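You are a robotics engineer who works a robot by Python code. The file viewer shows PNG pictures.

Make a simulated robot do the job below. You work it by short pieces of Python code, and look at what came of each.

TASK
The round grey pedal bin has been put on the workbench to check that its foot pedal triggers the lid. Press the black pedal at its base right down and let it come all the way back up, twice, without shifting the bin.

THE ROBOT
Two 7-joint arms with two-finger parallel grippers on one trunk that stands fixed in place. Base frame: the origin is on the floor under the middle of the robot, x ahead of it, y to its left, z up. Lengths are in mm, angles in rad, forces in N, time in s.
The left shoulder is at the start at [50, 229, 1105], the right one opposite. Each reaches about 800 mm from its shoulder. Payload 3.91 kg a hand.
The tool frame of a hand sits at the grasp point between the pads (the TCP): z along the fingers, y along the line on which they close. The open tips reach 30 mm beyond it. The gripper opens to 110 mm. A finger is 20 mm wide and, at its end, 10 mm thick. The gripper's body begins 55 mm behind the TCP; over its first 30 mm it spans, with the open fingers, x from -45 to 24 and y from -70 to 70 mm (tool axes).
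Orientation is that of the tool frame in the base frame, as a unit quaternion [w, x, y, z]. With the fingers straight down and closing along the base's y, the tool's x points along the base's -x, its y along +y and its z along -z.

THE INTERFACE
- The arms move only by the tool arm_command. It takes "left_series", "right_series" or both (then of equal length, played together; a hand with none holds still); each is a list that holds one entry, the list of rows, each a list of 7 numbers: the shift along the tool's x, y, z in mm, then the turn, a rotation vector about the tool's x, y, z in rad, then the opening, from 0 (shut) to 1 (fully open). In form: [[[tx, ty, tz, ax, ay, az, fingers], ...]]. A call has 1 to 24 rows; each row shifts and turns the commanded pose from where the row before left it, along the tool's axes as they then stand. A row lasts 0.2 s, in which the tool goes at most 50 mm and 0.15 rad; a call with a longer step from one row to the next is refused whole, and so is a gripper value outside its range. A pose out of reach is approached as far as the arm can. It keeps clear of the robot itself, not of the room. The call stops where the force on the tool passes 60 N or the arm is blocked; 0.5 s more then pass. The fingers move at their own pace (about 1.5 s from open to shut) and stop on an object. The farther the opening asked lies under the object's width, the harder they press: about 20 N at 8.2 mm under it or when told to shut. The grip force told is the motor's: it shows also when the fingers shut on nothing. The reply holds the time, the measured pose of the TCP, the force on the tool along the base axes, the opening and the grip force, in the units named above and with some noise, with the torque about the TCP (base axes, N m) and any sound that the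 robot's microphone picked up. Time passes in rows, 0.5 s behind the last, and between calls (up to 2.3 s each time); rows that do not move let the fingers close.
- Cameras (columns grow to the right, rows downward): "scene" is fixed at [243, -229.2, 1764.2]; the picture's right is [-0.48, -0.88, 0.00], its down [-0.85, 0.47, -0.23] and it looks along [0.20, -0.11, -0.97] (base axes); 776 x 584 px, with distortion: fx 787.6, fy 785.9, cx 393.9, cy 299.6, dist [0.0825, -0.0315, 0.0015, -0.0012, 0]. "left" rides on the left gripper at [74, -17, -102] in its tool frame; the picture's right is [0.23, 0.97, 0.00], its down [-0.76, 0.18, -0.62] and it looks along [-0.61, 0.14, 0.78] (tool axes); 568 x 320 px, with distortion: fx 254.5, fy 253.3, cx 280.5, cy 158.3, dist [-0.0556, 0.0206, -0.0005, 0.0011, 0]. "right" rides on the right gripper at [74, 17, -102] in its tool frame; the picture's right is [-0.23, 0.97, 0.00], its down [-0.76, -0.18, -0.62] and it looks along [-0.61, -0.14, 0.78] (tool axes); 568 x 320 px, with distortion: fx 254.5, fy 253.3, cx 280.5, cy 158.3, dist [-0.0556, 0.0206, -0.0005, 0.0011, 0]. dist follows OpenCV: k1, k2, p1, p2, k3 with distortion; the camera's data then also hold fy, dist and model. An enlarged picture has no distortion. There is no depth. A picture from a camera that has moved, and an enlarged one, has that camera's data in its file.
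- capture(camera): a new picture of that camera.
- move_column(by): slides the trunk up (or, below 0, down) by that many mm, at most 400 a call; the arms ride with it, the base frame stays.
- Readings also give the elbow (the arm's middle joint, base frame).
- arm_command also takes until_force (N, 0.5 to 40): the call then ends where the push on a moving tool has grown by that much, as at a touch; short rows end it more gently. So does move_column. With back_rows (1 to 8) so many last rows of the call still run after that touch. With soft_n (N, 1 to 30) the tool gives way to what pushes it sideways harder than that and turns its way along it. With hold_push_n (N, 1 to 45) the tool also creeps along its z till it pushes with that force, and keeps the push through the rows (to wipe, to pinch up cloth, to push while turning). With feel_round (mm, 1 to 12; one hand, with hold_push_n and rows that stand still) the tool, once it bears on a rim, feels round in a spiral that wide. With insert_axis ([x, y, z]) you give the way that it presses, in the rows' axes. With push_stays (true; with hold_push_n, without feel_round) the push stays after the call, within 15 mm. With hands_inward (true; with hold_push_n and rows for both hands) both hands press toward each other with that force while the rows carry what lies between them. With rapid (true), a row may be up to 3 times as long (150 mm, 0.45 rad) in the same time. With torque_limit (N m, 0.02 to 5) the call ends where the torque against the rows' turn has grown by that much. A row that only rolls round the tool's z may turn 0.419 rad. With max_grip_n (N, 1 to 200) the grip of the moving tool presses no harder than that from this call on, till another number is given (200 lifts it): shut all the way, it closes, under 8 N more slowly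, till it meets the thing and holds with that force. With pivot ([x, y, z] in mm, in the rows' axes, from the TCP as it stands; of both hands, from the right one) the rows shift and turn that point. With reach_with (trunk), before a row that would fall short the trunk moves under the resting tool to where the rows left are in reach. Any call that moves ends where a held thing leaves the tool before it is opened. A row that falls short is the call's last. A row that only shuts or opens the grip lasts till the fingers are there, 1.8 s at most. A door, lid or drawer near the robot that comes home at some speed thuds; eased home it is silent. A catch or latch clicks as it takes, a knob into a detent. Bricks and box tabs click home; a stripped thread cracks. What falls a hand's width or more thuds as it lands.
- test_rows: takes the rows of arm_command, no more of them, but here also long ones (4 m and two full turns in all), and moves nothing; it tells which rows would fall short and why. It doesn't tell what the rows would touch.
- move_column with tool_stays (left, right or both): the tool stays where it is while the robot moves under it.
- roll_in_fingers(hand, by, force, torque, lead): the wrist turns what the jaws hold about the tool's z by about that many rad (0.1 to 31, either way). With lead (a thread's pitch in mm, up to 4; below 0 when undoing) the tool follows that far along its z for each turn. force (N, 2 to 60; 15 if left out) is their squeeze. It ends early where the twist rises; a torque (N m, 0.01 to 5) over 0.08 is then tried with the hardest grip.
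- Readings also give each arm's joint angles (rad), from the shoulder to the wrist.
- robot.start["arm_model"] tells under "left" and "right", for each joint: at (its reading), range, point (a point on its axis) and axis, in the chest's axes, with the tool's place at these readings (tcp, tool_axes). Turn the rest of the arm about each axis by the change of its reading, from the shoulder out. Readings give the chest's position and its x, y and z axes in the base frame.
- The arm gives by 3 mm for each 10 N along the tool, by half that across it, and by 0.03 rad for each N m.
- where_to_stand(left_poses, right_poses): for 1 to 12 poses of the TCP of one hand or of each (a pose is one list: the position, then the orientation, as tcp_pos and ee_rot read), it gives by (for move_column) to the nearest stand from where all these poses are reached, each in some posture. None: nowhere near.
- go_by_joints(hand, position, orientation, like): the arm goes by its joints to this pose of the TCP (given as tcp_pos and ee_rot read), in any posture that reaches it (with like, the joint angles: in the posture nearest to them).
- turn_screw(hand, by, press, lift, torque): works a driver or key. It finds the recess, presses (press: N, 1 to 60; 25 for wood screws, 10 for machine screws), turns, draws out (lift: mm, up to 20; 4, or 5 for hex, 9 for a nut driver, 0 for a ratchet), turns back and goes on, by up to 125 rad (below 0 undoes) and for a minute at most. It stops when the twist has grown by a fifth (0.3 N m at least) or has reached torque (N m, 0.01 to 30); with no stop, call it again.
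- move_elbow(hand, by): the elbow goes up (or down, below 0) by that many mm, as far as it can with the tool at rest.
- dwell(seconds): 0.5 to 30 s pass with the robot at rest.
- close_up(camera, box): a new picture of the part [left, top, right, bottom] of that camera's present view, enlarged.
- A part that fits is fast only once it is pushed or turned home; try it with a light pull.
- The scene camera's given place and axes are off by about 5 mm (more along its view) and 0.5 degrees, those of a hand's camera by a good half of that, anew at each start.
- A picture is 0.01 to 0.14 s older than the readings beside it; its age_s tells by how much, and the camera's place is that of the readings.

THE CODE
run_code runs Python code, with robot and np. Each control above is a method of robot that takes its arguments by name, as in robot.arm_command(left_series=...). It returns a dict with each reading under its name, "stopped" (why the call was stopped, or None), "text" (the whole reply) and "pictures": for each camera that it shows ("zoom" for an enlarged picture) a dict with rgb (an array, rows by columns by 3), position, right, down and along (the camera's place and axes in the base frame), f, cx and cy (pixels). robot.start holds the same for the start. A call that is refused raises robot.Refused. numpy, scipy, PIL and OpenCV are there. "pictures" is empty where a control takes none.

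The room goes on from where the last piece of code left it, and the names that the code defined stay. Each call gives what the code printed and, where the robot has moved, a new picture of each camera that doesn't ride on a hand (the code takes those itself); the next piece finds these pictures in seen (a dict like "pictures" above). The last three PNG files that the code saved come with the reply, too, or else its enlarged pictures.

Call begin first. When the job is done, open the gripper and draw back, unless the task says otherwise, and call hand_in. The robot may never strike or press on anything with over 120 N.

Request:
begin()

```text
The code runs in /workdir/runs/start0.
clock: 0.0
left_tcp_pos: [417.6, -16.6, 1136.6]
left_ee_rot: [0.001, -0.001, 1.0, 0.0]
left_ft_force: [0.1, -0.2, 0.2]
left_moment: [0.01, 0.0, -0.01]
left_gripper_width: 109.8
left_finger_force: 0.0
left_joint angles: [2.023, 0.157, -1.447, 1.393, -1.152, 1.826, -1.82]
left_elbow: [325.9, 256.7, 1245.4]
right_tcp_pos: [390.9, -445.2, 1184.5]
right_ee_rot: [0.0, 0.0, 1.0, 0.0]
right_ft_force: [-1.1, 0.1, -0.7]
right_moment: [0.0, -0.01, 0.0]
right_gripper_width: 110.0
right_finger_force: 0.1
right_joint angles: [-0.197, 2.203, 0.461, 1.436, -0.965, 1.826, -2.985]
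right_elbow: [105.1, -471.7, 1288.9]
trunk travel left (down, up): [-325.0, 178.0]
chest position: [-0.7, 0.7, 1105.8]
chest axes: [[1.0, 0.0, 0.0], [0.0, 1.0, 0.0], [0.0, 0.0, 1.0]]
at 0 s; pictures: scene
```

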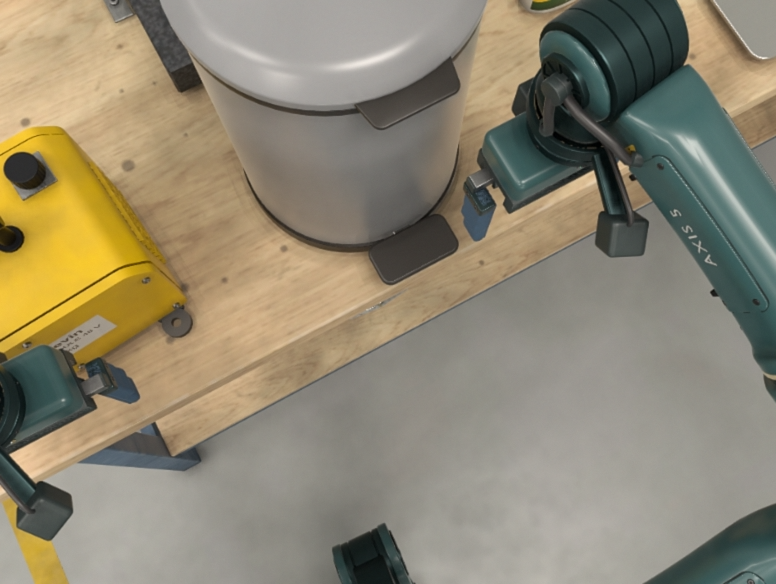

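```python
import numpy as np, cv2
from PIL import Image
print({k:v for k,v in robot.start.items() if k not in('pictures','text','arm_model')})
print({k:v for k,v in robot.start['pictures']['scene'].items() if k!='rgb'})
def save(p,name,s=1):
    im=Image.fromarray(p['rgb'])
    if s!=1: im=im.resize((im.width*s,im.height*s),Image.LANCZOS)
    im.save(name)
l=robot.capture(camera='left'); r=robot.capture(camera='right')
L0=l['pictures']['left'];R0=r['pictures']['right']
save(L0,'l.png',2);save(R0,'r.png',2)
print({k:v for k,v in R0.items() if k!='rgb'})
z=robot.close_up(camera='scene',box=[330,180,490,300]); Z0=z['pictures']['zoom']; save(Z0,'z.png')
print({k:v for k,v in Z0.items() if k!='rgb'})
```

```text
{'stopped': None, 'clock': 0.0, 'left_tcp_pos': [417.6, -16.6, 1136.6], 'left_ee_rot': [0.001, -0.001, 1.0, 0.0], 'left_ft_force': [0.1, -0.2, 0.2], 'left_moment': [0.01, 0.0, -0.01], 'left_gripper_width': 109.8, 'left_finger_force': 0.0, 'left_joint angles': [2.023, 0.157, -1.447, 1.393, -1.152, 1.826, -1.82], 'left_elbow': [325.9, 256.7, 1245.4], 'right_tcp_pos': [390.9, -445.2, 1184.5], 'right_ee_rot': [0.0, 0.0, 1.0, 0.0], 'right_ft_force': [-1.1, 0.1, -0.7], 'right_moment': [0.0, -0.01, 0.0], 'right_gripper_width': 110.0, 'right_finger_force': 0.1, 'right_joint angles': [-0.197, 2.203, 0.461, 1.436, -0.965, 1.826, -2.985], 'right_elbow': [105.1, -471.7, 1288.9], 'trunk travel left (down, up)': [-325.0, 178.0], 'chest position': [-0.7, 0.7, 1105.8], 'chest axes': [[1.0, 0.0, 0.0], [0.0, 1.0, 0.0], [0.0, 0.0, 1.0]]}
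{'position': array([ 243. , -229.2, 1764.2]), 'right': array([-0.4789, -0.8779,  0.    ]), 'down': array([-0.8545,  0.4661, -0.2291]), 'along': array([ 0.2011, -0.1097, -0.9734]), 'f': 787.6, 'cx': 393.9, 'cy': 299.6, 'fy': 785.9, 'dist': array([ 0.0825, -0.0315,  0.0015, -0.0012,  0.    ]), 'model': 'radial', 'age_s': 0.021}
{'position': array([ 318.1, -428.2, 1287.6]), 'right': array([0.2264, 0.9741, 0.0015]), 'down': array([ 0.7616, -0.1779,  0.6232]), 'along': array([ 0.6073, -0.14  , -0.7821]), 'f': 254.5, 'cx': 280.5, 'cy': 158.3, 'fy': 253.3, 'dist': array([-0.0556,  0.0206, -0.0005,  0.0011,  0.    ]), 'model': 'radial', 'age_s': 0.04}
{'position': array([ 243. , -229.2, 1764.2]), 'right': array([-0.4789, -0.8779,  0.    ]), 'down': array([-0.8545,  0.4661, -0.2291]), 'along': array([ 0.2011, -0.1097, -0.9734]), 'f': 3822.8, 'cx': 310.0, 'cy': 581.3, 'age_s': 0.021}
at 0 s; pictures: l.png, r.png, z.png
```

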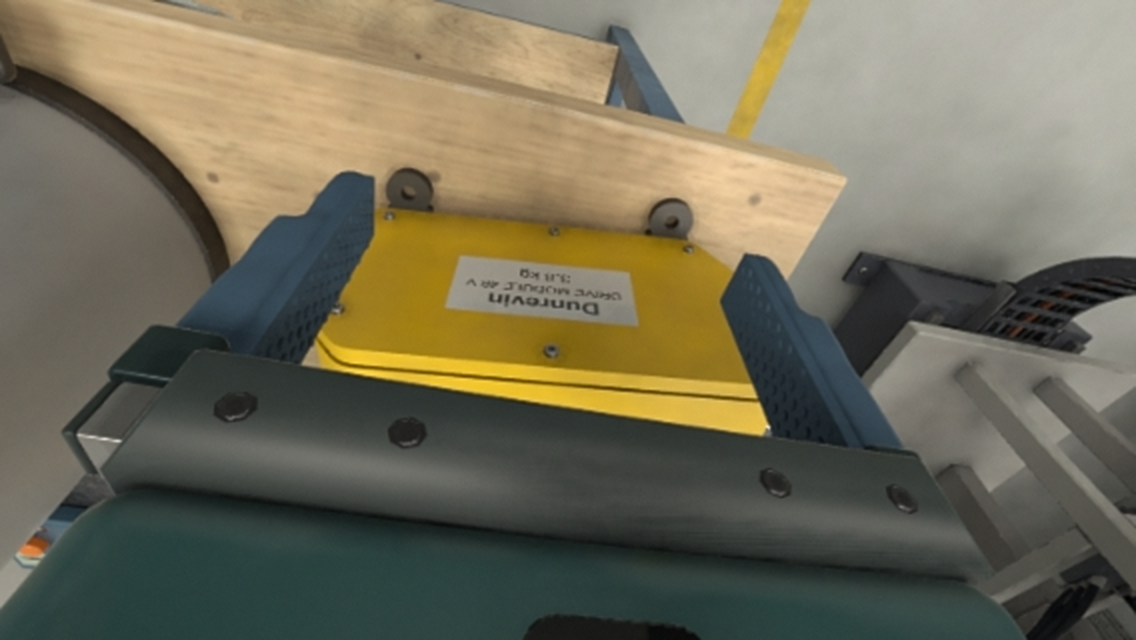

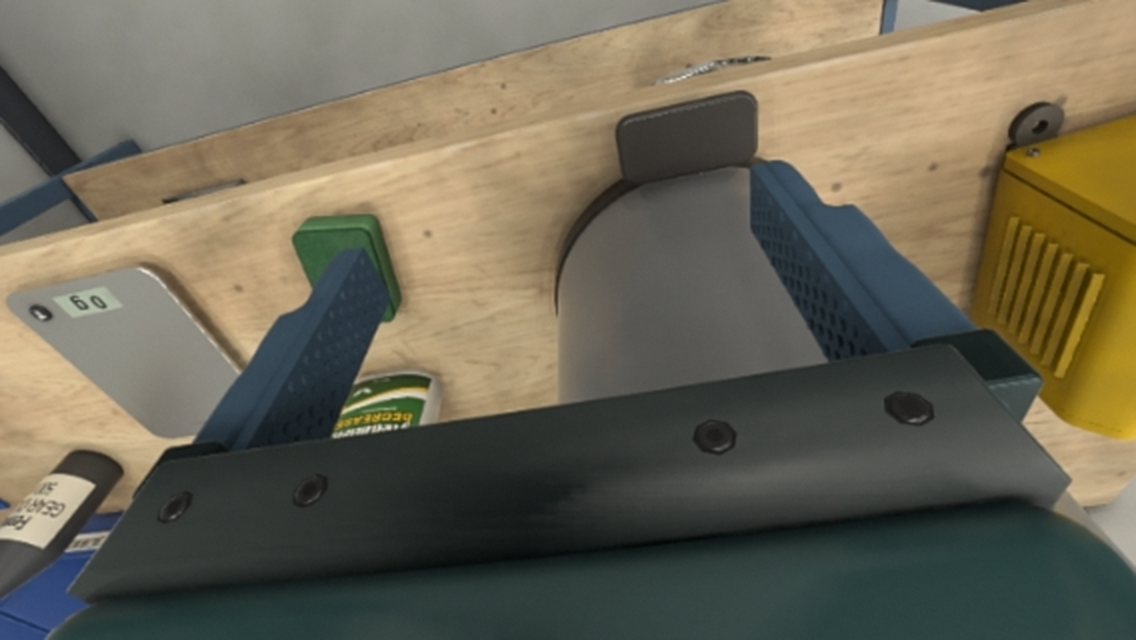

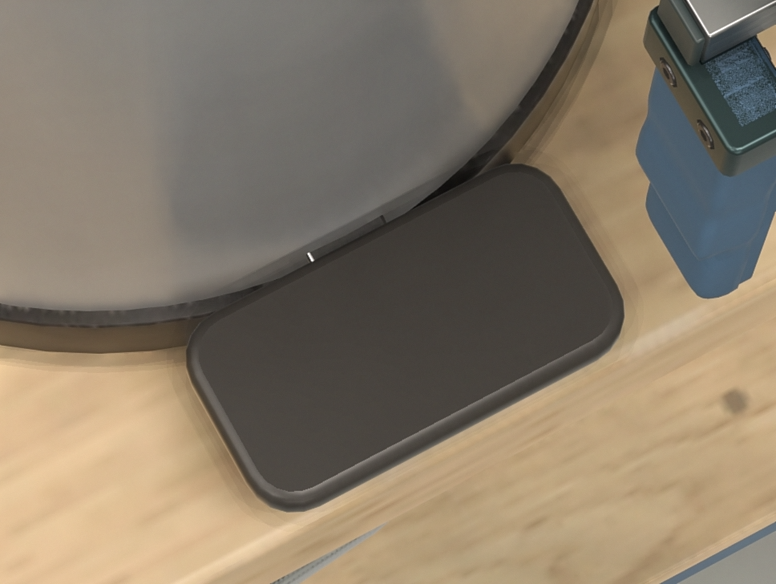

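```python
def ray(p,u,v):
    fy=p.get('fy',p['f'])
    if 'dist' in p and p['dist'] is not None:
        K=np.array([[p['f'],0,p['cx']],[0,fy,p['cy']],[0,0,1.]])
        x,y=cv2.undistortPoints(np.array([[[u,v]]],float),K,np.array(p['dist'],float))[0,0]
    else: x,y=(u-p['cx'])/p['f'],(v-p['cy'])/fy
    d=np.array(p['right'])*x+np.array(p['down'])*y+np.array(p['along'])
    return np.array(p['position'],float),d/np.linalg.norm(d)
def tri(*rs):
    A=np.zeros((3,3));b=np.zeros(3)
    for o,d in rs:
        M=np.eye(3)-np.outer(d,d);A+=M;b+=M@o
    X=np.linalg.solve(A,b)
    return X.round(1),[round(float(np.linalg.norm(np.cross(X-o,d))),1) for o,d in rs]
def onz(p,u,v,z):
    o,d=ray(p,u,v);return (o+d*(z-o[2])/d[2]).round(1)
def proj(p,X):
    X=np.array(X,float)-p['position'];x=X@p['right']/(X@p['along']);y=X@p['down']/(X@p['along'])
    if 'dist' in p:
        k1,k2,p1,p2,k3=p['dist'];r2=x*x+y*y;s=1+k1*r2+k2*r2*r2
        x,y=x*s+2*p1*x*y+p2*(r2+2*x*x),y*s+p1*(r2+2*y*y)+2*p2*x*y
    return np.array([p['f']*x+p['cx'],p.get('fy',p['f'])*y+p['cy']]).round(1)
S0=robot.start['pictures']['scene']
print(tri(ray(Z0,283,503),ray(R0,752/2,95/2)))
print(tri(ray(Z0,619,335),ray(R0,620/2,121/2)))
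print(tri(ray(Z0,540,170),ray(R0,626/2,180/2)))
# drive module foot hole
print(tri(ray(S0,177,323),ray(R0,1039/2,127/2),ray(L0,409/2,190/2)))
print(tri(ray(S0,177,323),ray(R0,1039/2,127/2)))
z=robot.close_up(camera='right',box=[270,20,410,110]); save(z['pictures']['zoom'],'z.png'); ZR=z['pictures']['zoom']
z=robot.close_up(camera='scene',box=[150,0,500,290]); save(z['pictures']['zoom'],'z2.png'); Z1=z['pictures']['zoom']
```

```text
(array([ 433.6, -325.9,  939.1]), [1.5, 1.5])
(array([ 433.4, -412.7,  932.4]), [1.8, 1.8])
(array([ 474.3, -415.2,  938.8]), [1.7, 1.7])
(array([ 513.4, -103.4,  907.9]), [2.2, 2.4, 0.3])
(array([ 513.1, -104. ,  908.9]), [2.3, 2.3])
at 0 s; pictures: z.png, z2.png
```

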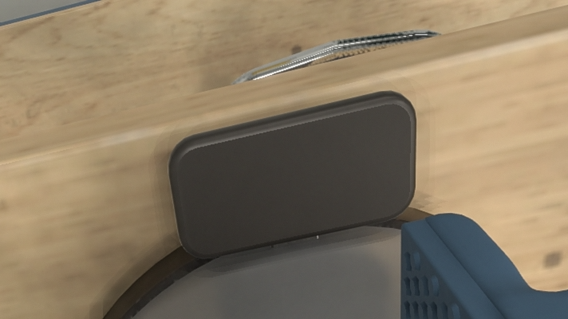

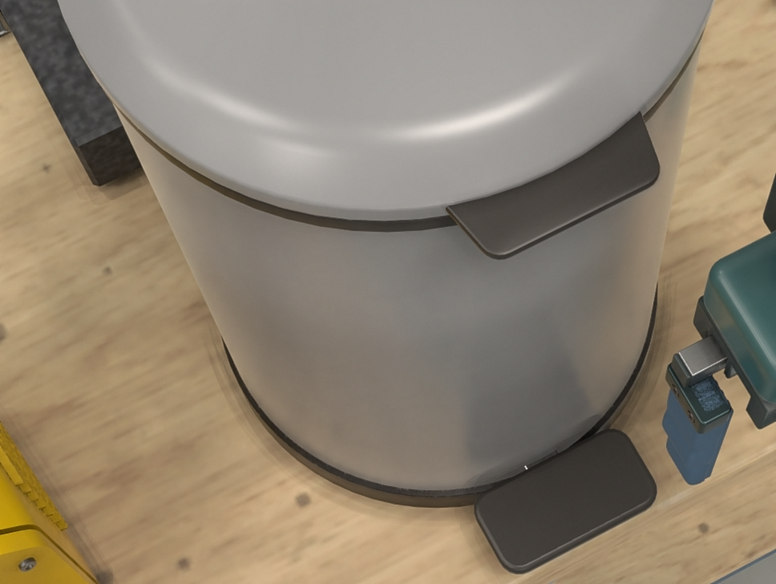

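```python
def circ(P):
    P=np.array(P)[:,:2];A=np.c_[2*P,np.ones(len(P))];b=(P**2).sum(1)
    s=np.linalg.lstsq(A,b,rcond=None)[0];r=np.sqrt(s[2]+s[0]**2+s[1]**2)
    return s[:2].round(1),round(r,1),(np.linalg.norm(P-s[:2],axis=1)-r).round(1)
bp=[(224,343),(258,412),(330,467),(400,490),(460,490),(615,405),(654,320)]
for zz in (910,925): print(zz,circ([onz(Z1,u,v,zz) for u,v in bp]))
tp=[(118,112),(200,180),(300,217),(400,230),(660,103),(697,48)]
for zz in (1150,1200,1230,1260,1300): print(zz,circ([onz(Z1,u,v,zz) for u,v in tp]), onz(Z1,497,258,zz),onz(Z1,660,177,zz),onz(Z1,447,208,zz))
for k in ('left','right'): print(robot.start['arm_model'][k])
```

```text
910 (array([ 611.7, -371.7]), np.float64(127.2), array([-0.4,  0.7, -0.4,  0.3, -0.3, -0.1,  0.1]))
925 (array([ 605.3, -369.2]), np.float64(125.0), array([-0.4,  0.7, -0.4,  0.3, -0.3, -0.1,  0.1]))
1150 (array([ 668.7, -393.6]), np.float64(147.0), array([ 0.2,  0. , -1. ,  0.9, -0.3,  0.1])) [ 505.  -358.5 1150. ] [ 504.7 -436.4 1150. ] [ 535.  -350.9 1150. ]
1200 (array([ 634. , -380.2]), np.float64(135.1), array([ 0.2, -0. , -0.8,  0.8, -0.2,  0.1])) [ 483.7 -348.  1200. ] [ 483.4 -419.5 1200. ] [ 511.3 -341.  1200. ]
1230 (array([ 613.3, -372.2]), np.float64(128.0), array([ 0.2,  0. , -0.8,  0.8, -0.3,  0.1])) [ 470.9 -341.7 1230. ] [ 470.6 -409.4 1230. ] [ 497.  -335.1 1230. ]
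1260 (array([ 592.4, -364.2]), np.float64(120.7), array([ 0.2,  0. , -0.8,  0.7, -0.2,  0.1])) [ 458.1 -335.4 1260. ] [ 457.8 -399.3 1260. ] [ 482.7 -329.1 1260. ]
1300 (array([ 564.7, -353.4]), np.float64(111.1), array([ 0.1,  0. , -0.7,  0.7, -0.3,  0.1])) [ 441.1 -327.  1300. ] [ 440.8 -385.8 1300. ] [ 463.7 -321.2 1300. ]
{'at': [2.02371, 0.15656, -1.44653, 1.39347, -1.15209, 1.82561, -1.82055], 'range': [[-1.15192, 2.96706], [-0.40143, 2.56563], [-2.56563, 2.56563], [0.03491, 2.51327], [-2.86234, 2.86234], [-2.00713, 2.00713], [-3.00197, 3.00197]], 'point': [[50.0, 164.6, 0.0], [50.0, 229.0, 0.0], [132.6, 243.5, 40.2], [327.0, 257.8, 137.6], [367.3, 174.3, 169.7], [416.3, -16.9, 221.2], [416.4, -16.9, 166.2]], 'axis': [[0.0, -1.0, 0.0], [-0.4376, 0.0, 0.8992], [-0.8882, -0.156, -0.4322], [0.4516, -0.1224, -0.8838], [-0.2403, 0.9373, -0.2526], [0.9686, 0.2485, 0.0005], [-0.0006, 0.0004, 1.0]], 'slides': [False, False, False, False, False, False, False], 'tcp': [416.4, -17.0, 31.2], 'tool_axes': [[-1.0, -0.0014, -0.0006], [-0.0014, 1.0, -0.0004], [0.0006, -0.0004, -1.0]]}
{'at': [-0.19809, 2.20226, 0.46094, 1.43676, -0.96569, 1.82509, -2.98399], 'range': [[-1.15192, 2.96706], [-0.40143, 2.56563], [-2.56563, 2.56563], [0.03491, 2.51327], [-2.86234, 2.86234], [-2.00713, 2.00713], [-3.00197, 3.00197]], 'point': [[50.0, -164.6, 0.0], [50.0, -229.0, 0.0], [60.8, -304.1, 53.8], [105.0, -474.0, 182.9], [196.5, -476.1, 218.1], [391.5, -445.0, 269.4], [391.5, -444.9, 214.4]], 'axis': [[0.0, -1.0, 0.0], [-0.9804, 0.0, 0.1968], [0.1162, -0.8072, 0.5787], [-0.2939, 0.5287, 0.7963], [0.9558, 0.1524, 0.2516], [-0.1576, 0.9875, 0.0006], [-0.0001, 0.0006, -1.0]], 'slides': [False, False, False, False, False, False, False], 'tcp': [391.5, -444.9, 79.4], 'tool_axes': [[-1.0, -0.0006, 0.0001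], [-0.0006, 1.0, 0.0006], [-0.0001, 0.0006, -1.0]]}
at 0 s; pictures: none, as the robot has not moved
```

```python
from scipy.spatial.transform import Rotation as Rot
def q2R(q): return Rot.from_quat([q[1],q[2],q[3],q[0]])
def R2q(R): x,y,z,w=R.as_quat(); return [w,x,y,z]
def tilt(deg):
    s,c=np.sin(np.radians(deg)),np.cos(np.radians(deg))
    return Rot.from_matrix(np.array([[-c,0,-s],[0,1,0],[s,0,-c]]).T)
st=robot.start
def rows_to(p0,R0_,p1,R1,g,step=30,astep=0.1,n=None):
    p0=np.array(p0,float);p1=np.array(p1,float)
    rv=(R0_.inv()*R1).as_rotvec()
    if n is None: n=int(max(1,np.ceil(np.linalg.norm(p1-p0)/step),np.ceil(np.linalg.norm(rv)/astep)))
    out=[];R=R0_
    for i in range(n):
        d=R.inv().apply((p1-p0)/n); out.append([*map(float,d),*map(float,rv/n),g]); R=R*Rot.from_rotvec(rv/n)
    return out
def show(r):
    print(r['stopped'],{k:r[k] for k in r if k.startswith('right') or k in('clock','sound','sounds')})
P=np.array(st['right_tcp_pos']);Rr=q2R(st['right_ee_rot'])
T=tilt(30)
rows=rows_to(P,Rr,[370,-370,1030],T,1.0)+rows_to([370,-370,1030],T,[440,-370,970],T,1.0)+rows_to([440,-370,970],T,[440,-370,935],T,1.0)
print(robot.test_rows(right_series=[rows])['text'])
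print(robot.where_to_stand(right_poses=[[440,-370,935]+R2q(T),[370,-370,1030]+R2q(T)])['text'])
for u,v in [(160,412),(370,308),(20,478),(720,120)]: print(onz(S0,u,v,903))
```

```text
every row is in reach
by: 0.0
[432.2 -45.6 903. ]
[ 425.2 -298.1  903. ]
[439.7 108.4 903. ]
[ 428.3 -764.8  903. ]
at 0 s; pictures: scene
```

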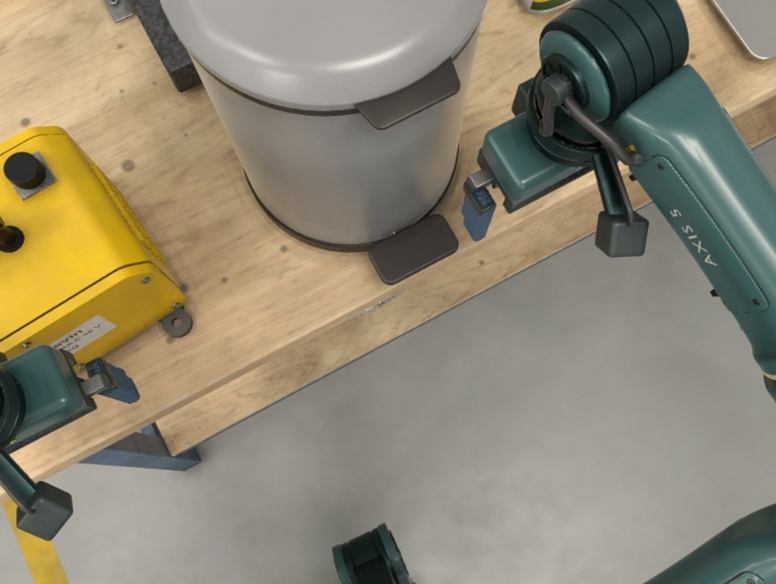

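```python
r=robot.arm_command(right_series=[rows_to(P,Rr,[365,-370,1020],T,1.0,step=20)])
print(r['text'])
R1=robot.capture(camera='right')['pictures']['right'];save(R1,'r.png',2)
```

```text
clock: 2.4
left_tcp_pos: [417.6, -16.7, 1136.7]
left_ee_rot: [0.001, -0.001, 1.0, 0.0]
left_ft_force: [0.4, -0.8, 0.0]
left_moment: [-0.01, 0.0, 0.01]
left_gripper_width: 109.8
left_finger_force: 0.1
left_joint angles: [2.028, 0.155, -1.443, 1.386, -1.148, 1.831, -1.824]
left_elbow: [328.2, 258.3, 1240.8]
right_tcp_pos: [366.7, -371.6, 1019.8]
right_ee_rot: [0.258, -0.001, 0.966, 0.0]
right_ft_force: [-0.4, 0.0, 0.0]
right_moment: [0.02, -0.03, 0.03]
right_gripper_width: 110.0
right_finger_force: 0.0
right_joint angles: [0.086, 1.262, 0.424, 2.339, -1.794, 1.742, -2.525]
right_elbow: [77.7, -525.7, 1016.1]
right joints allow a turn about the tool's z of: [5.585, -0.349]
trunk travel left (down, up): [-325.0, 178.0]
chest position: [-0.4, -1.0, 1101.6]
chest axes: [[1.0, 0.0, -0.0001], [0.0, 1.0, 0.0002], [0.0001, -0.0002, 1.0]]
at 2 s; pictures: scene, r.png
```

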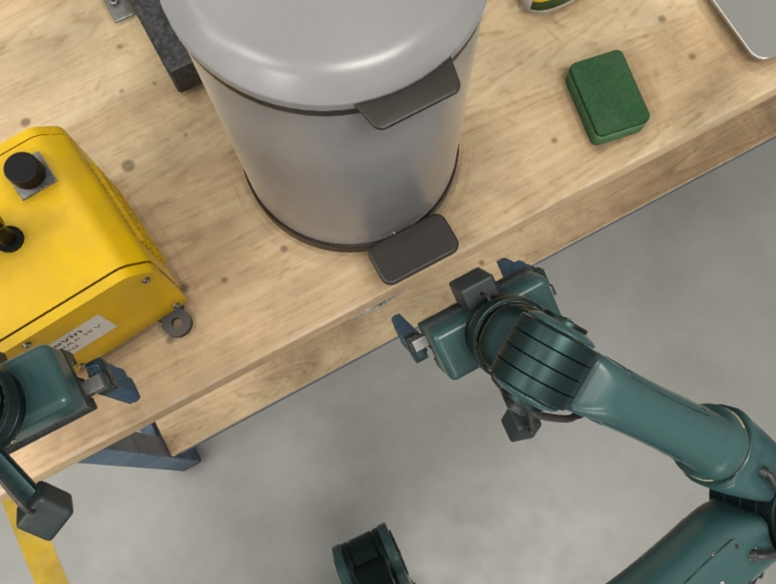

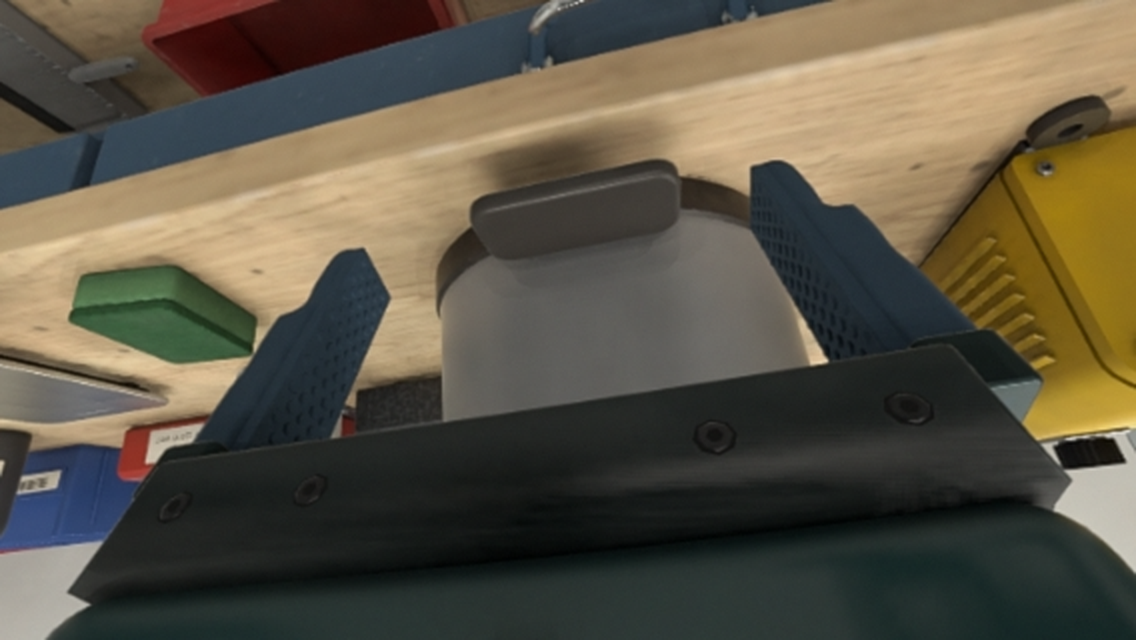

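```python
ZR1=robot.close_up(camera='right',box=[210,55,380,150])['pictures']['zoom'];save(ZR1,'z.png',2)
SREF=robot.capture(camera='scene')['pictures']['scene']
ZREF=robot.close_up(camera='scene',box=[230,110,480,298])['pictures']['zoom'];save(ZREF,'z2.png')
print(tri(ray(Z0,283,491),ray(R1,672/2,173/2)))
print(tri(ray(Z0,610,325),ray(R1,477/2,213/2)))
print(tri(ray(Z0,540,170),ray(R1,497/2,256/2)))
print(tri(ray(S0,177,323),ray(R1,1071/2,131/2),ray(L0,409/2,190/2),ray(R0,1039/2,127/2)))
```

```text
(array([ 433.7, -326.6,  942.9]), [0.2, 0.2])
(array([ 431.9, -410.4,  943.6]), [1.4, 1.4])
(array([ 471.4, -414.2,  943.7]), [1.1, 1.1])
(array([ 512.8, -103.8,  910.2]), [2.3, 1.4, 1.2, 2.5])
at 2 s; pictures: z.png, z2.png
```

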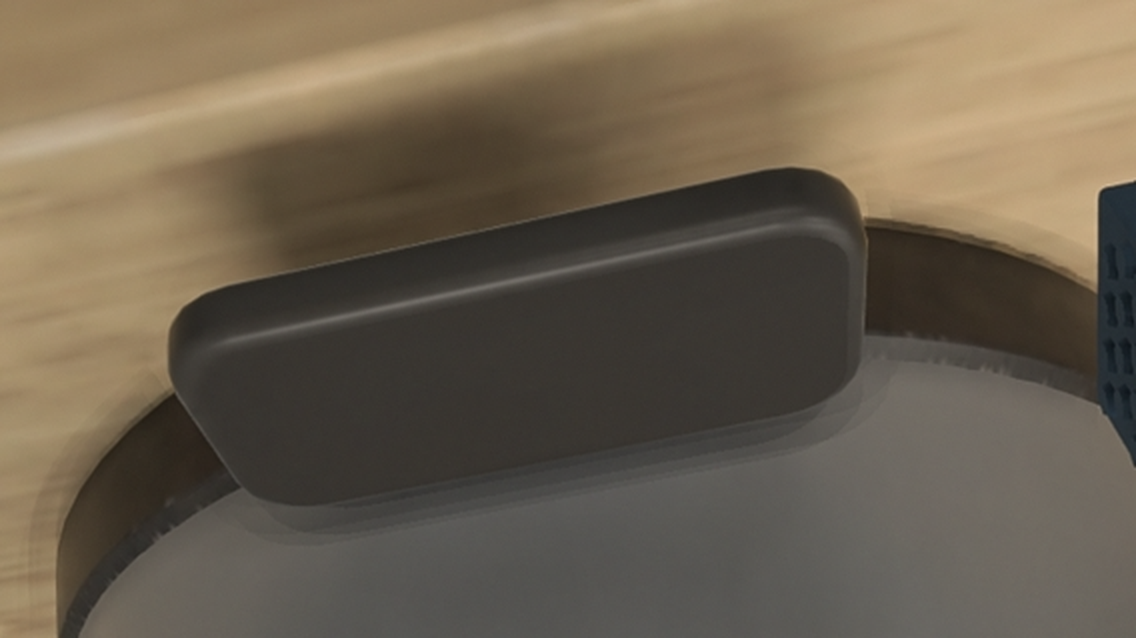

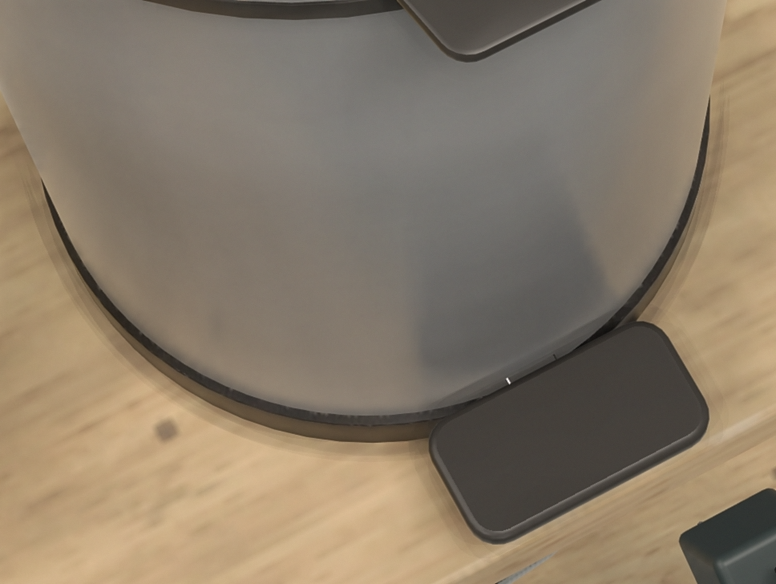

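```python
r=robot.arm_command(right_series=[[[0,0,0,0,0,0,0.0]]])
P=np.array([365,-370,1020.])
r=robot.arm_command(right_series=[rows_to(P,T,[438,-368,1005],T,0.0,step=15)+rows_to([438,-368,1005],T,[438,-368,990],T,0.0,step=8)+[[0,0,0,0,0,0,0.]]*3])
show(r)
R2=robot.capture(camera='right')['pictures']['right'];save(R2,'r.png',2)
z=robot.close_up(camera='scene',box=[330,180,490,300])['pictures']['zoom'];save(z,'z.png')
```

```text
None {'clock': 6.0, 'right_tcp_pos': [438.1, -368.1, 991.4], 'right_ee_rot': [0.259, 0.001, 0.966, 0.002], 'right_ft_force': [-0.4, -0.5, -0.6], 'right_mean force': [0.03, -0.15, -0.06], 'right_moment': [-0.01, 0.0, 0.03], 'right_gripper_width': 0.1, 'right_finger_force': 15.9, 'right_joint angles': [0.541, 1.274, -0.234, 2.14, -1.934, 1.555, -2.531], 'right_elbow': [115.1, -526.1, 1038.9], "right joints allow a turn about the tool's z of": [5.76, -0.524]}
at 6 s; pictures: scene, r.png, z.png
```

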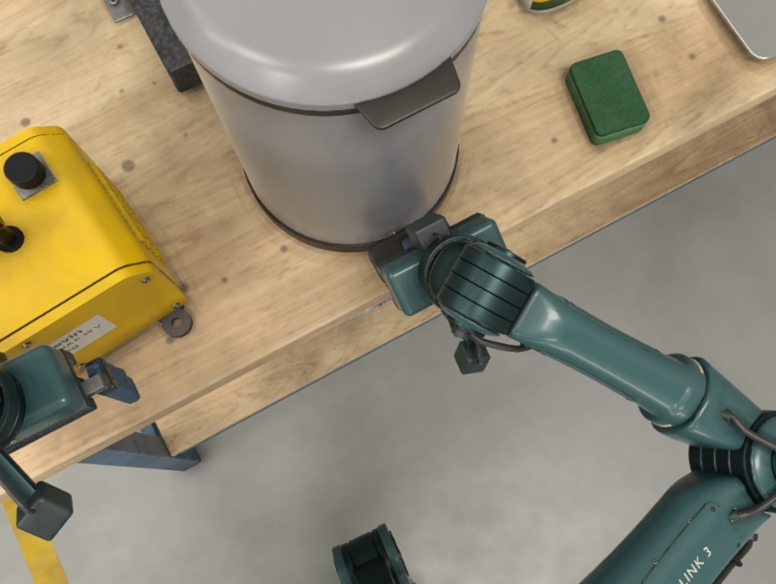

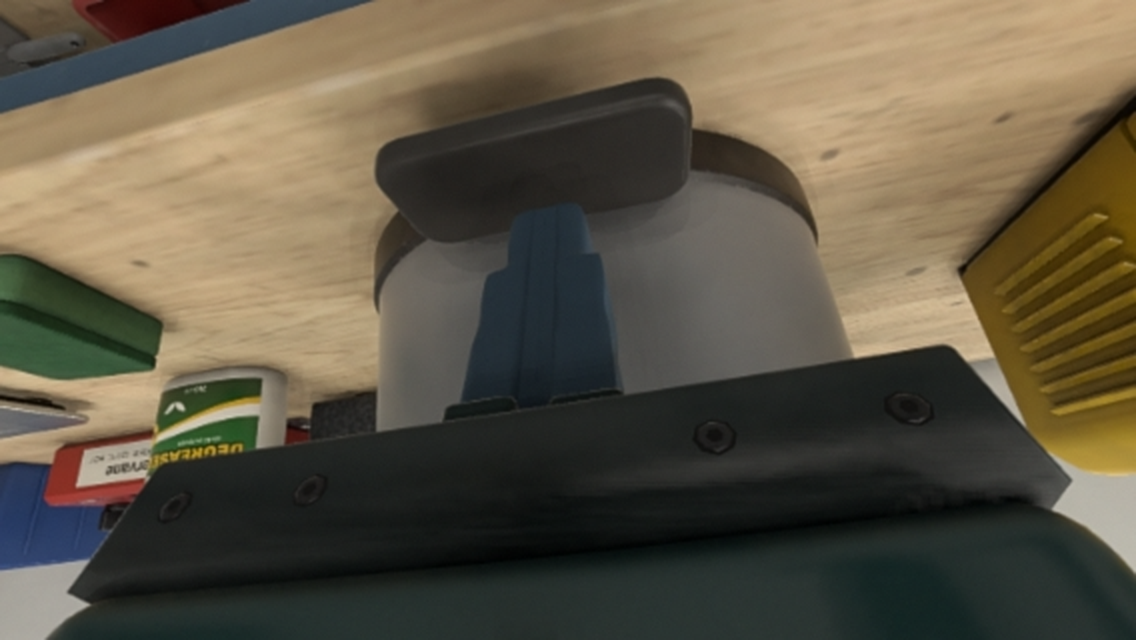

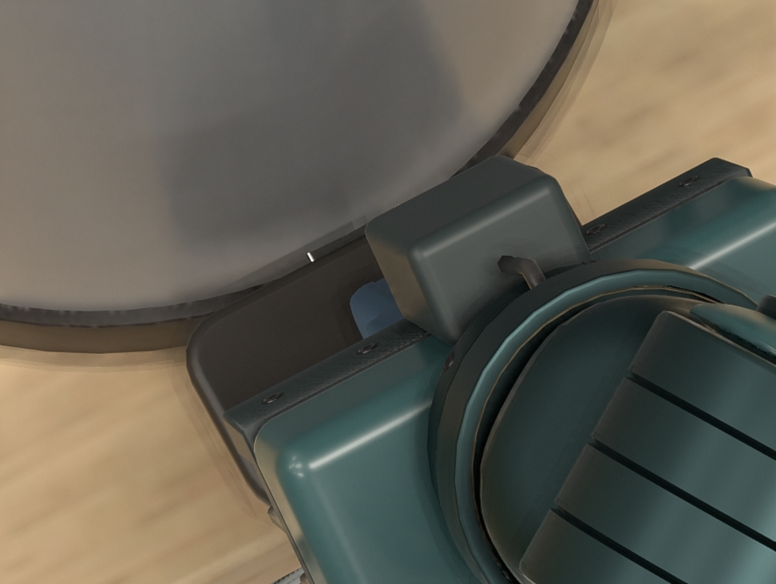

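```python
def dz(d,n,dx=0.): 
    v=T.inv().apply([dx/n,0,d/n]); return [[*map(float,v),0,0,0,0.]]*n
still=[[0,0,0,0,0,0,0.]]
r=robot.arm_command(right_series=[dz(-24,12)],until_force=2.5)
show(r)
r=robot.dwell(seconds=0.6);show(r)
R3=robot.capture(camera='right')['pictures']['right'];save(R3,'r.png',2)
```

```text
stopped in row 10 (right hand): the force on the tool changed by as much as was asked; the commanded pose now lies on the row's line, as far along as the tool got {'clock': 8.5, 'right_tcp_pos': [439.7, -368.5, 974.8], 'right_ee_rot': [0.259, 0.001, 0.966, 0.001], 'right_ft_force': [-0.2, -0.2, 0.9], 'right_moment': [0.01, -0.02, 0.0], 'right_gripper_width': 0.1, 'right_finger_force': 16.3, 'right_joint angles': [0.483, 1.288, -0.236, 2.147, -1.957, 1.499, -2.524], 'right_elbow': [110.2, -523.6, 1036.3], "right joints allow a turn about the tool's z of": [5.76, -0.524]}
None {'clock': 9.1, 'right_tcp_pos': [439.8, -368.6, 974.8], 'right_ee_rot': [0.259, 0.001, 0.966, 0.001], 'right_ft_force': [-0.9, 0.5, 0.5], 'right_mean force': [0.03, -0.07, 0.37], 'right_moment': [-0.03, -0.05, -0.02], 'right_gripper_width': 0.1, 'right_finger_force': 15.4, 'right_joint angles': [0.483, 1.288, -0.236, 2.147, -1.957, 1.501, -2.524], 'right_elbow': [110.2, -523.6, 1036.3]}
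at 9 s; pictures: scene, r.png
```

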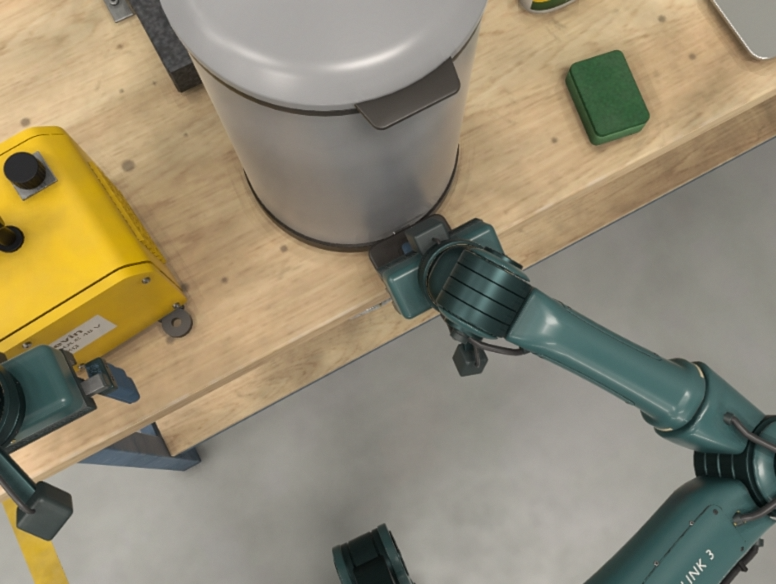

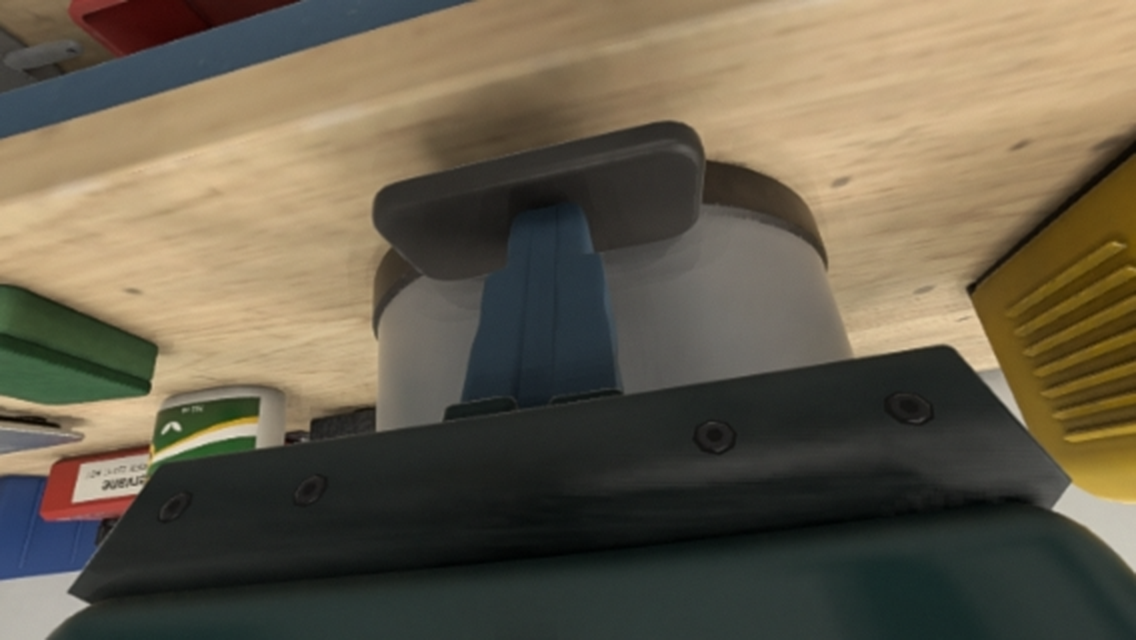

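```python
log=[]
def step(d,dx=0.):
    r=robot.arm_command(right_series=[dz(d,2,dx)+still*3])
    F=r['right_mean force'];p=r['right_tcp_pos'];log.append((p,F))
    snd=[l for l in r['text'].split('\n') if 'sound' in l.lower() or 'hear' in l.lower() or 'micro' in l.lower()]
    print(p,F,r['stopped'],snd);return r
for i in range(5):
    r=step(-2)
    if np.linalg.norm(r['right_mean force'])>18: break
save(robot.capture(camera='right')['pictures']['right'],'r.png',2)
```

```text
[437.8, -368.2, 975.2] [-0.34, -0.63, 4.12] None []
[437.7, -368.2, 975.2] [-0.21, -0.09, 7.29] None []
[437.5, -368.2, 975.1] [1.46, -1.44, 10.32] None []
[437.4, -368.1, 974.9] [1.53, -1.23, 13.37] None []
[437.9, -368.0, 973.1] [-0.71, -0.63, 13.98] None []
at 15 s; pictures: scene, r.png
```

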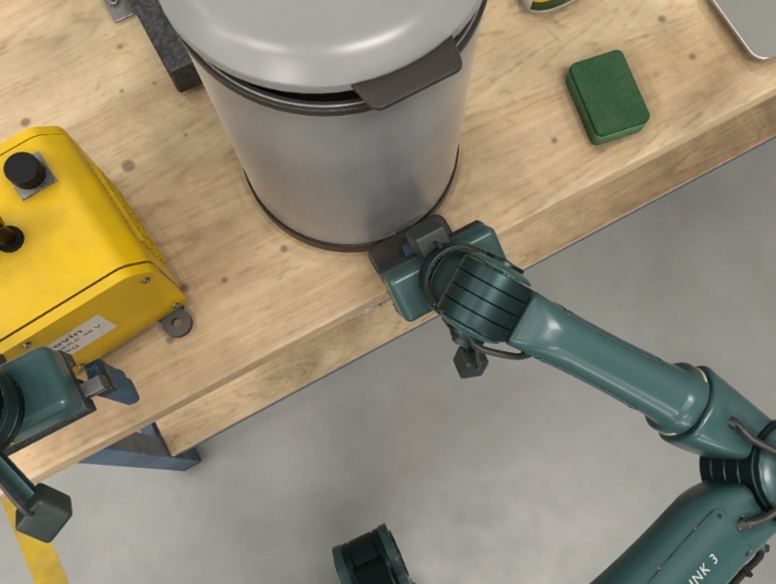

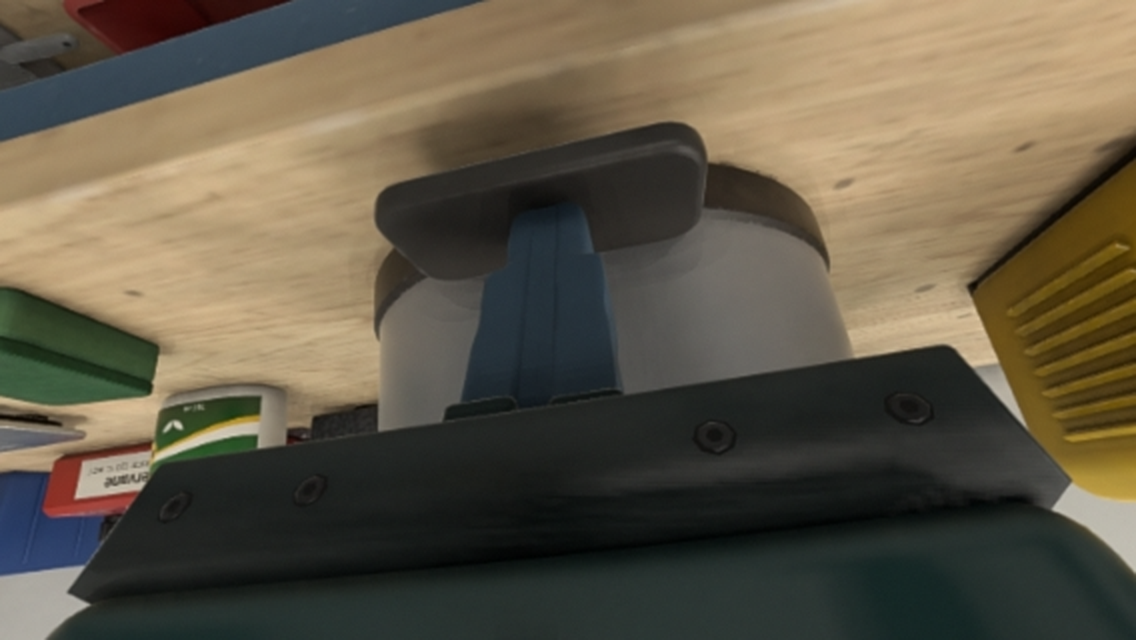

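```python
for i in range(6):
    r=step(-2)
    F=r['right_mean force']
    if F[2]>19 or np.hypot(F[0],F[1])>5: break
save(robot.capture(camera='right')['pictures']['right'],'r.png',2)
```

```text
[438.5, -368.2, 969.7] [0.03, -0.46, 13.45] None []
[438.0, -368.2, 967.1] [-0.41, -0.18, 13.24] None []
[437.9, -367.6, 966.0] [-0.51, -0.19, 12.86] None []
[437.6, -367.4, 964.5] [-1.29, -1.74, 12.33] None []
[438.5, -369.1, 963.4] [-0.81, -0.47, 11.71] None []
[438.9, -368.4, 958.9] [-0.51, 0.3, 11.49] None []
at 21 s; pictures: scene, r.png
```

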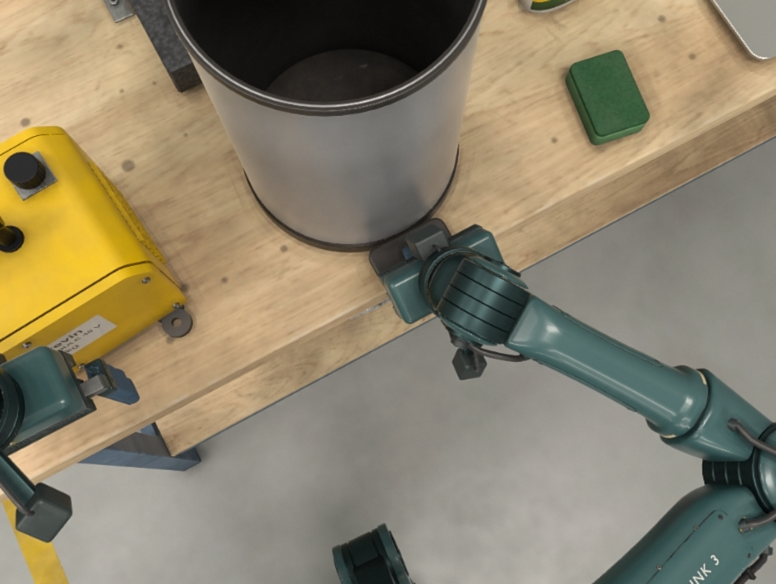

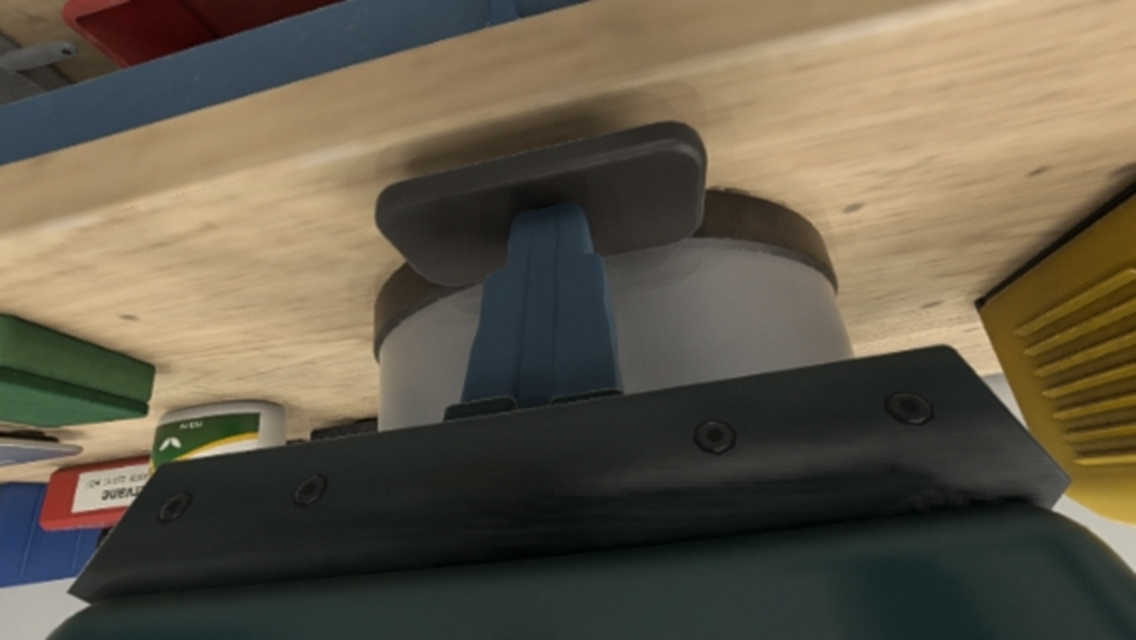

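```python
for i in range(9):
    r=step(-1.5)
    F=r['right_mean force']
    if F[2]>16 or np.hypot(F[0],F[1])>5: break
save(robot.capture(camera='right')['pictures']['right'],'r.png',2)
```

```text
[439.0, -367.1, 956.7] [-0.04, -0.29, 10.67] None ['heard: click']
[438.6, -366.5, 954.1] [1.52, -1.28, 9.68] None []
[438.2, -367.2, 953.2] [1.96, -0.87, 8.92] None []
[438.8, -368.2, 950.7] [-0.19, -0.53, 8.16] None []
[439.1, -366.3, 948.9] [2.89, 0.55, 7.47] None []
[438.8, -367.3, 946.7] [2.28, -0.56, 7.02] None []
[438.0, -367.1, 945.7] [2.22, -0.26, 7.13] None []
[438.0, -367.0, 945.7] [1.52, -0.83, 8.71] None []
[437.9, -367.0, 945.7] [0.75, -1.24, 11.85] None []
at 31 s; pictures: scene, r.png
```

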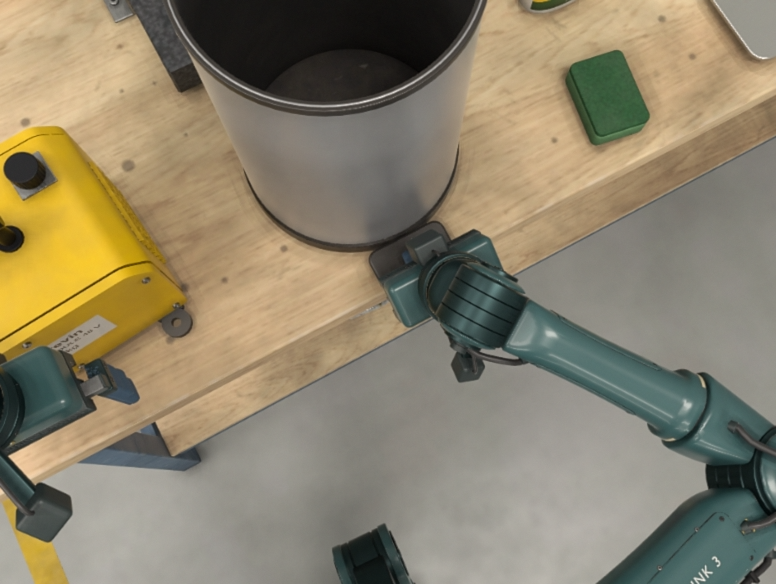

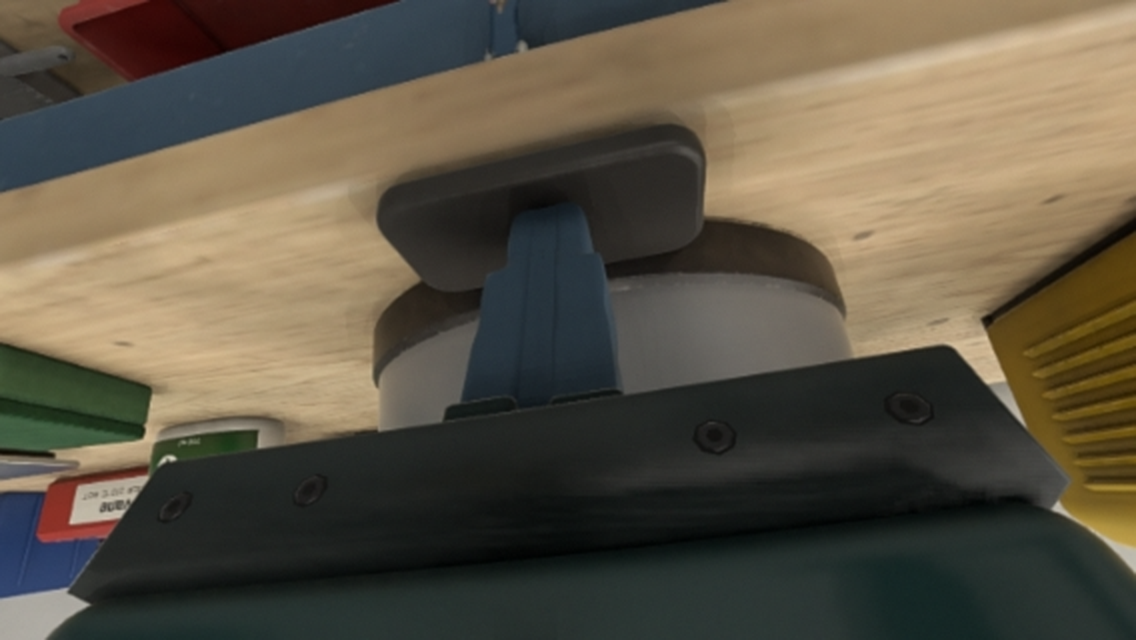

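```python
for i in range(3):
    r=step(-1.5)
    F=r['right_mean force']
    if F[2]>16 or np.hypot(F[0],F[1])>5: break
z=robot.close_up(camera='right',box=[170,40,440,192])['pictures']['zoom'];save(z,'z.png',2)
if abs(r['right_tcp_pos'][2]-945.7)<0.7:
    for k in range(3):
        r=robot.arm_command(right_series=[dz(18,12)+still*3])
        print(r['right_tcp_pos'],r['right_mean force'],r['stopped'],[l for l in r['text'].split('\n') if 'heard' in l])
    r=robot.dwell(seconds=2);print(r['right_tcp_pos'],r['right_mean force'],[l for l in r['text'].split('\n') if 'heard' in l])
R4=robot.capture(camera='right')['pictures']['right'];save(R4,'r.png',2)
```

```text
[437.9, -367.0, 945.7] [1.01, -0.95, 11.68] None []
[437.9, -367.0, 945.6] [-1.35, -0.27, 15.45] None []
[437.7, -367.0, 945.6] [0.08, -1.24, 18.44] None []
[436.6, -368.4, 956.6] [-1.92, 0.77, 5.54] None []
[435.0, -367.2, 975.2] [0.32, 0.29, 8.19] None ['heard: thud']
[435.0, -368.3, 988.1] [-0.05, -0.1, 0.11] None []
[435.0, -368.3, 988.1] [0.06, 0.08, -0.12] []
at 46 s; pictures: scene, z.png, r.png
```

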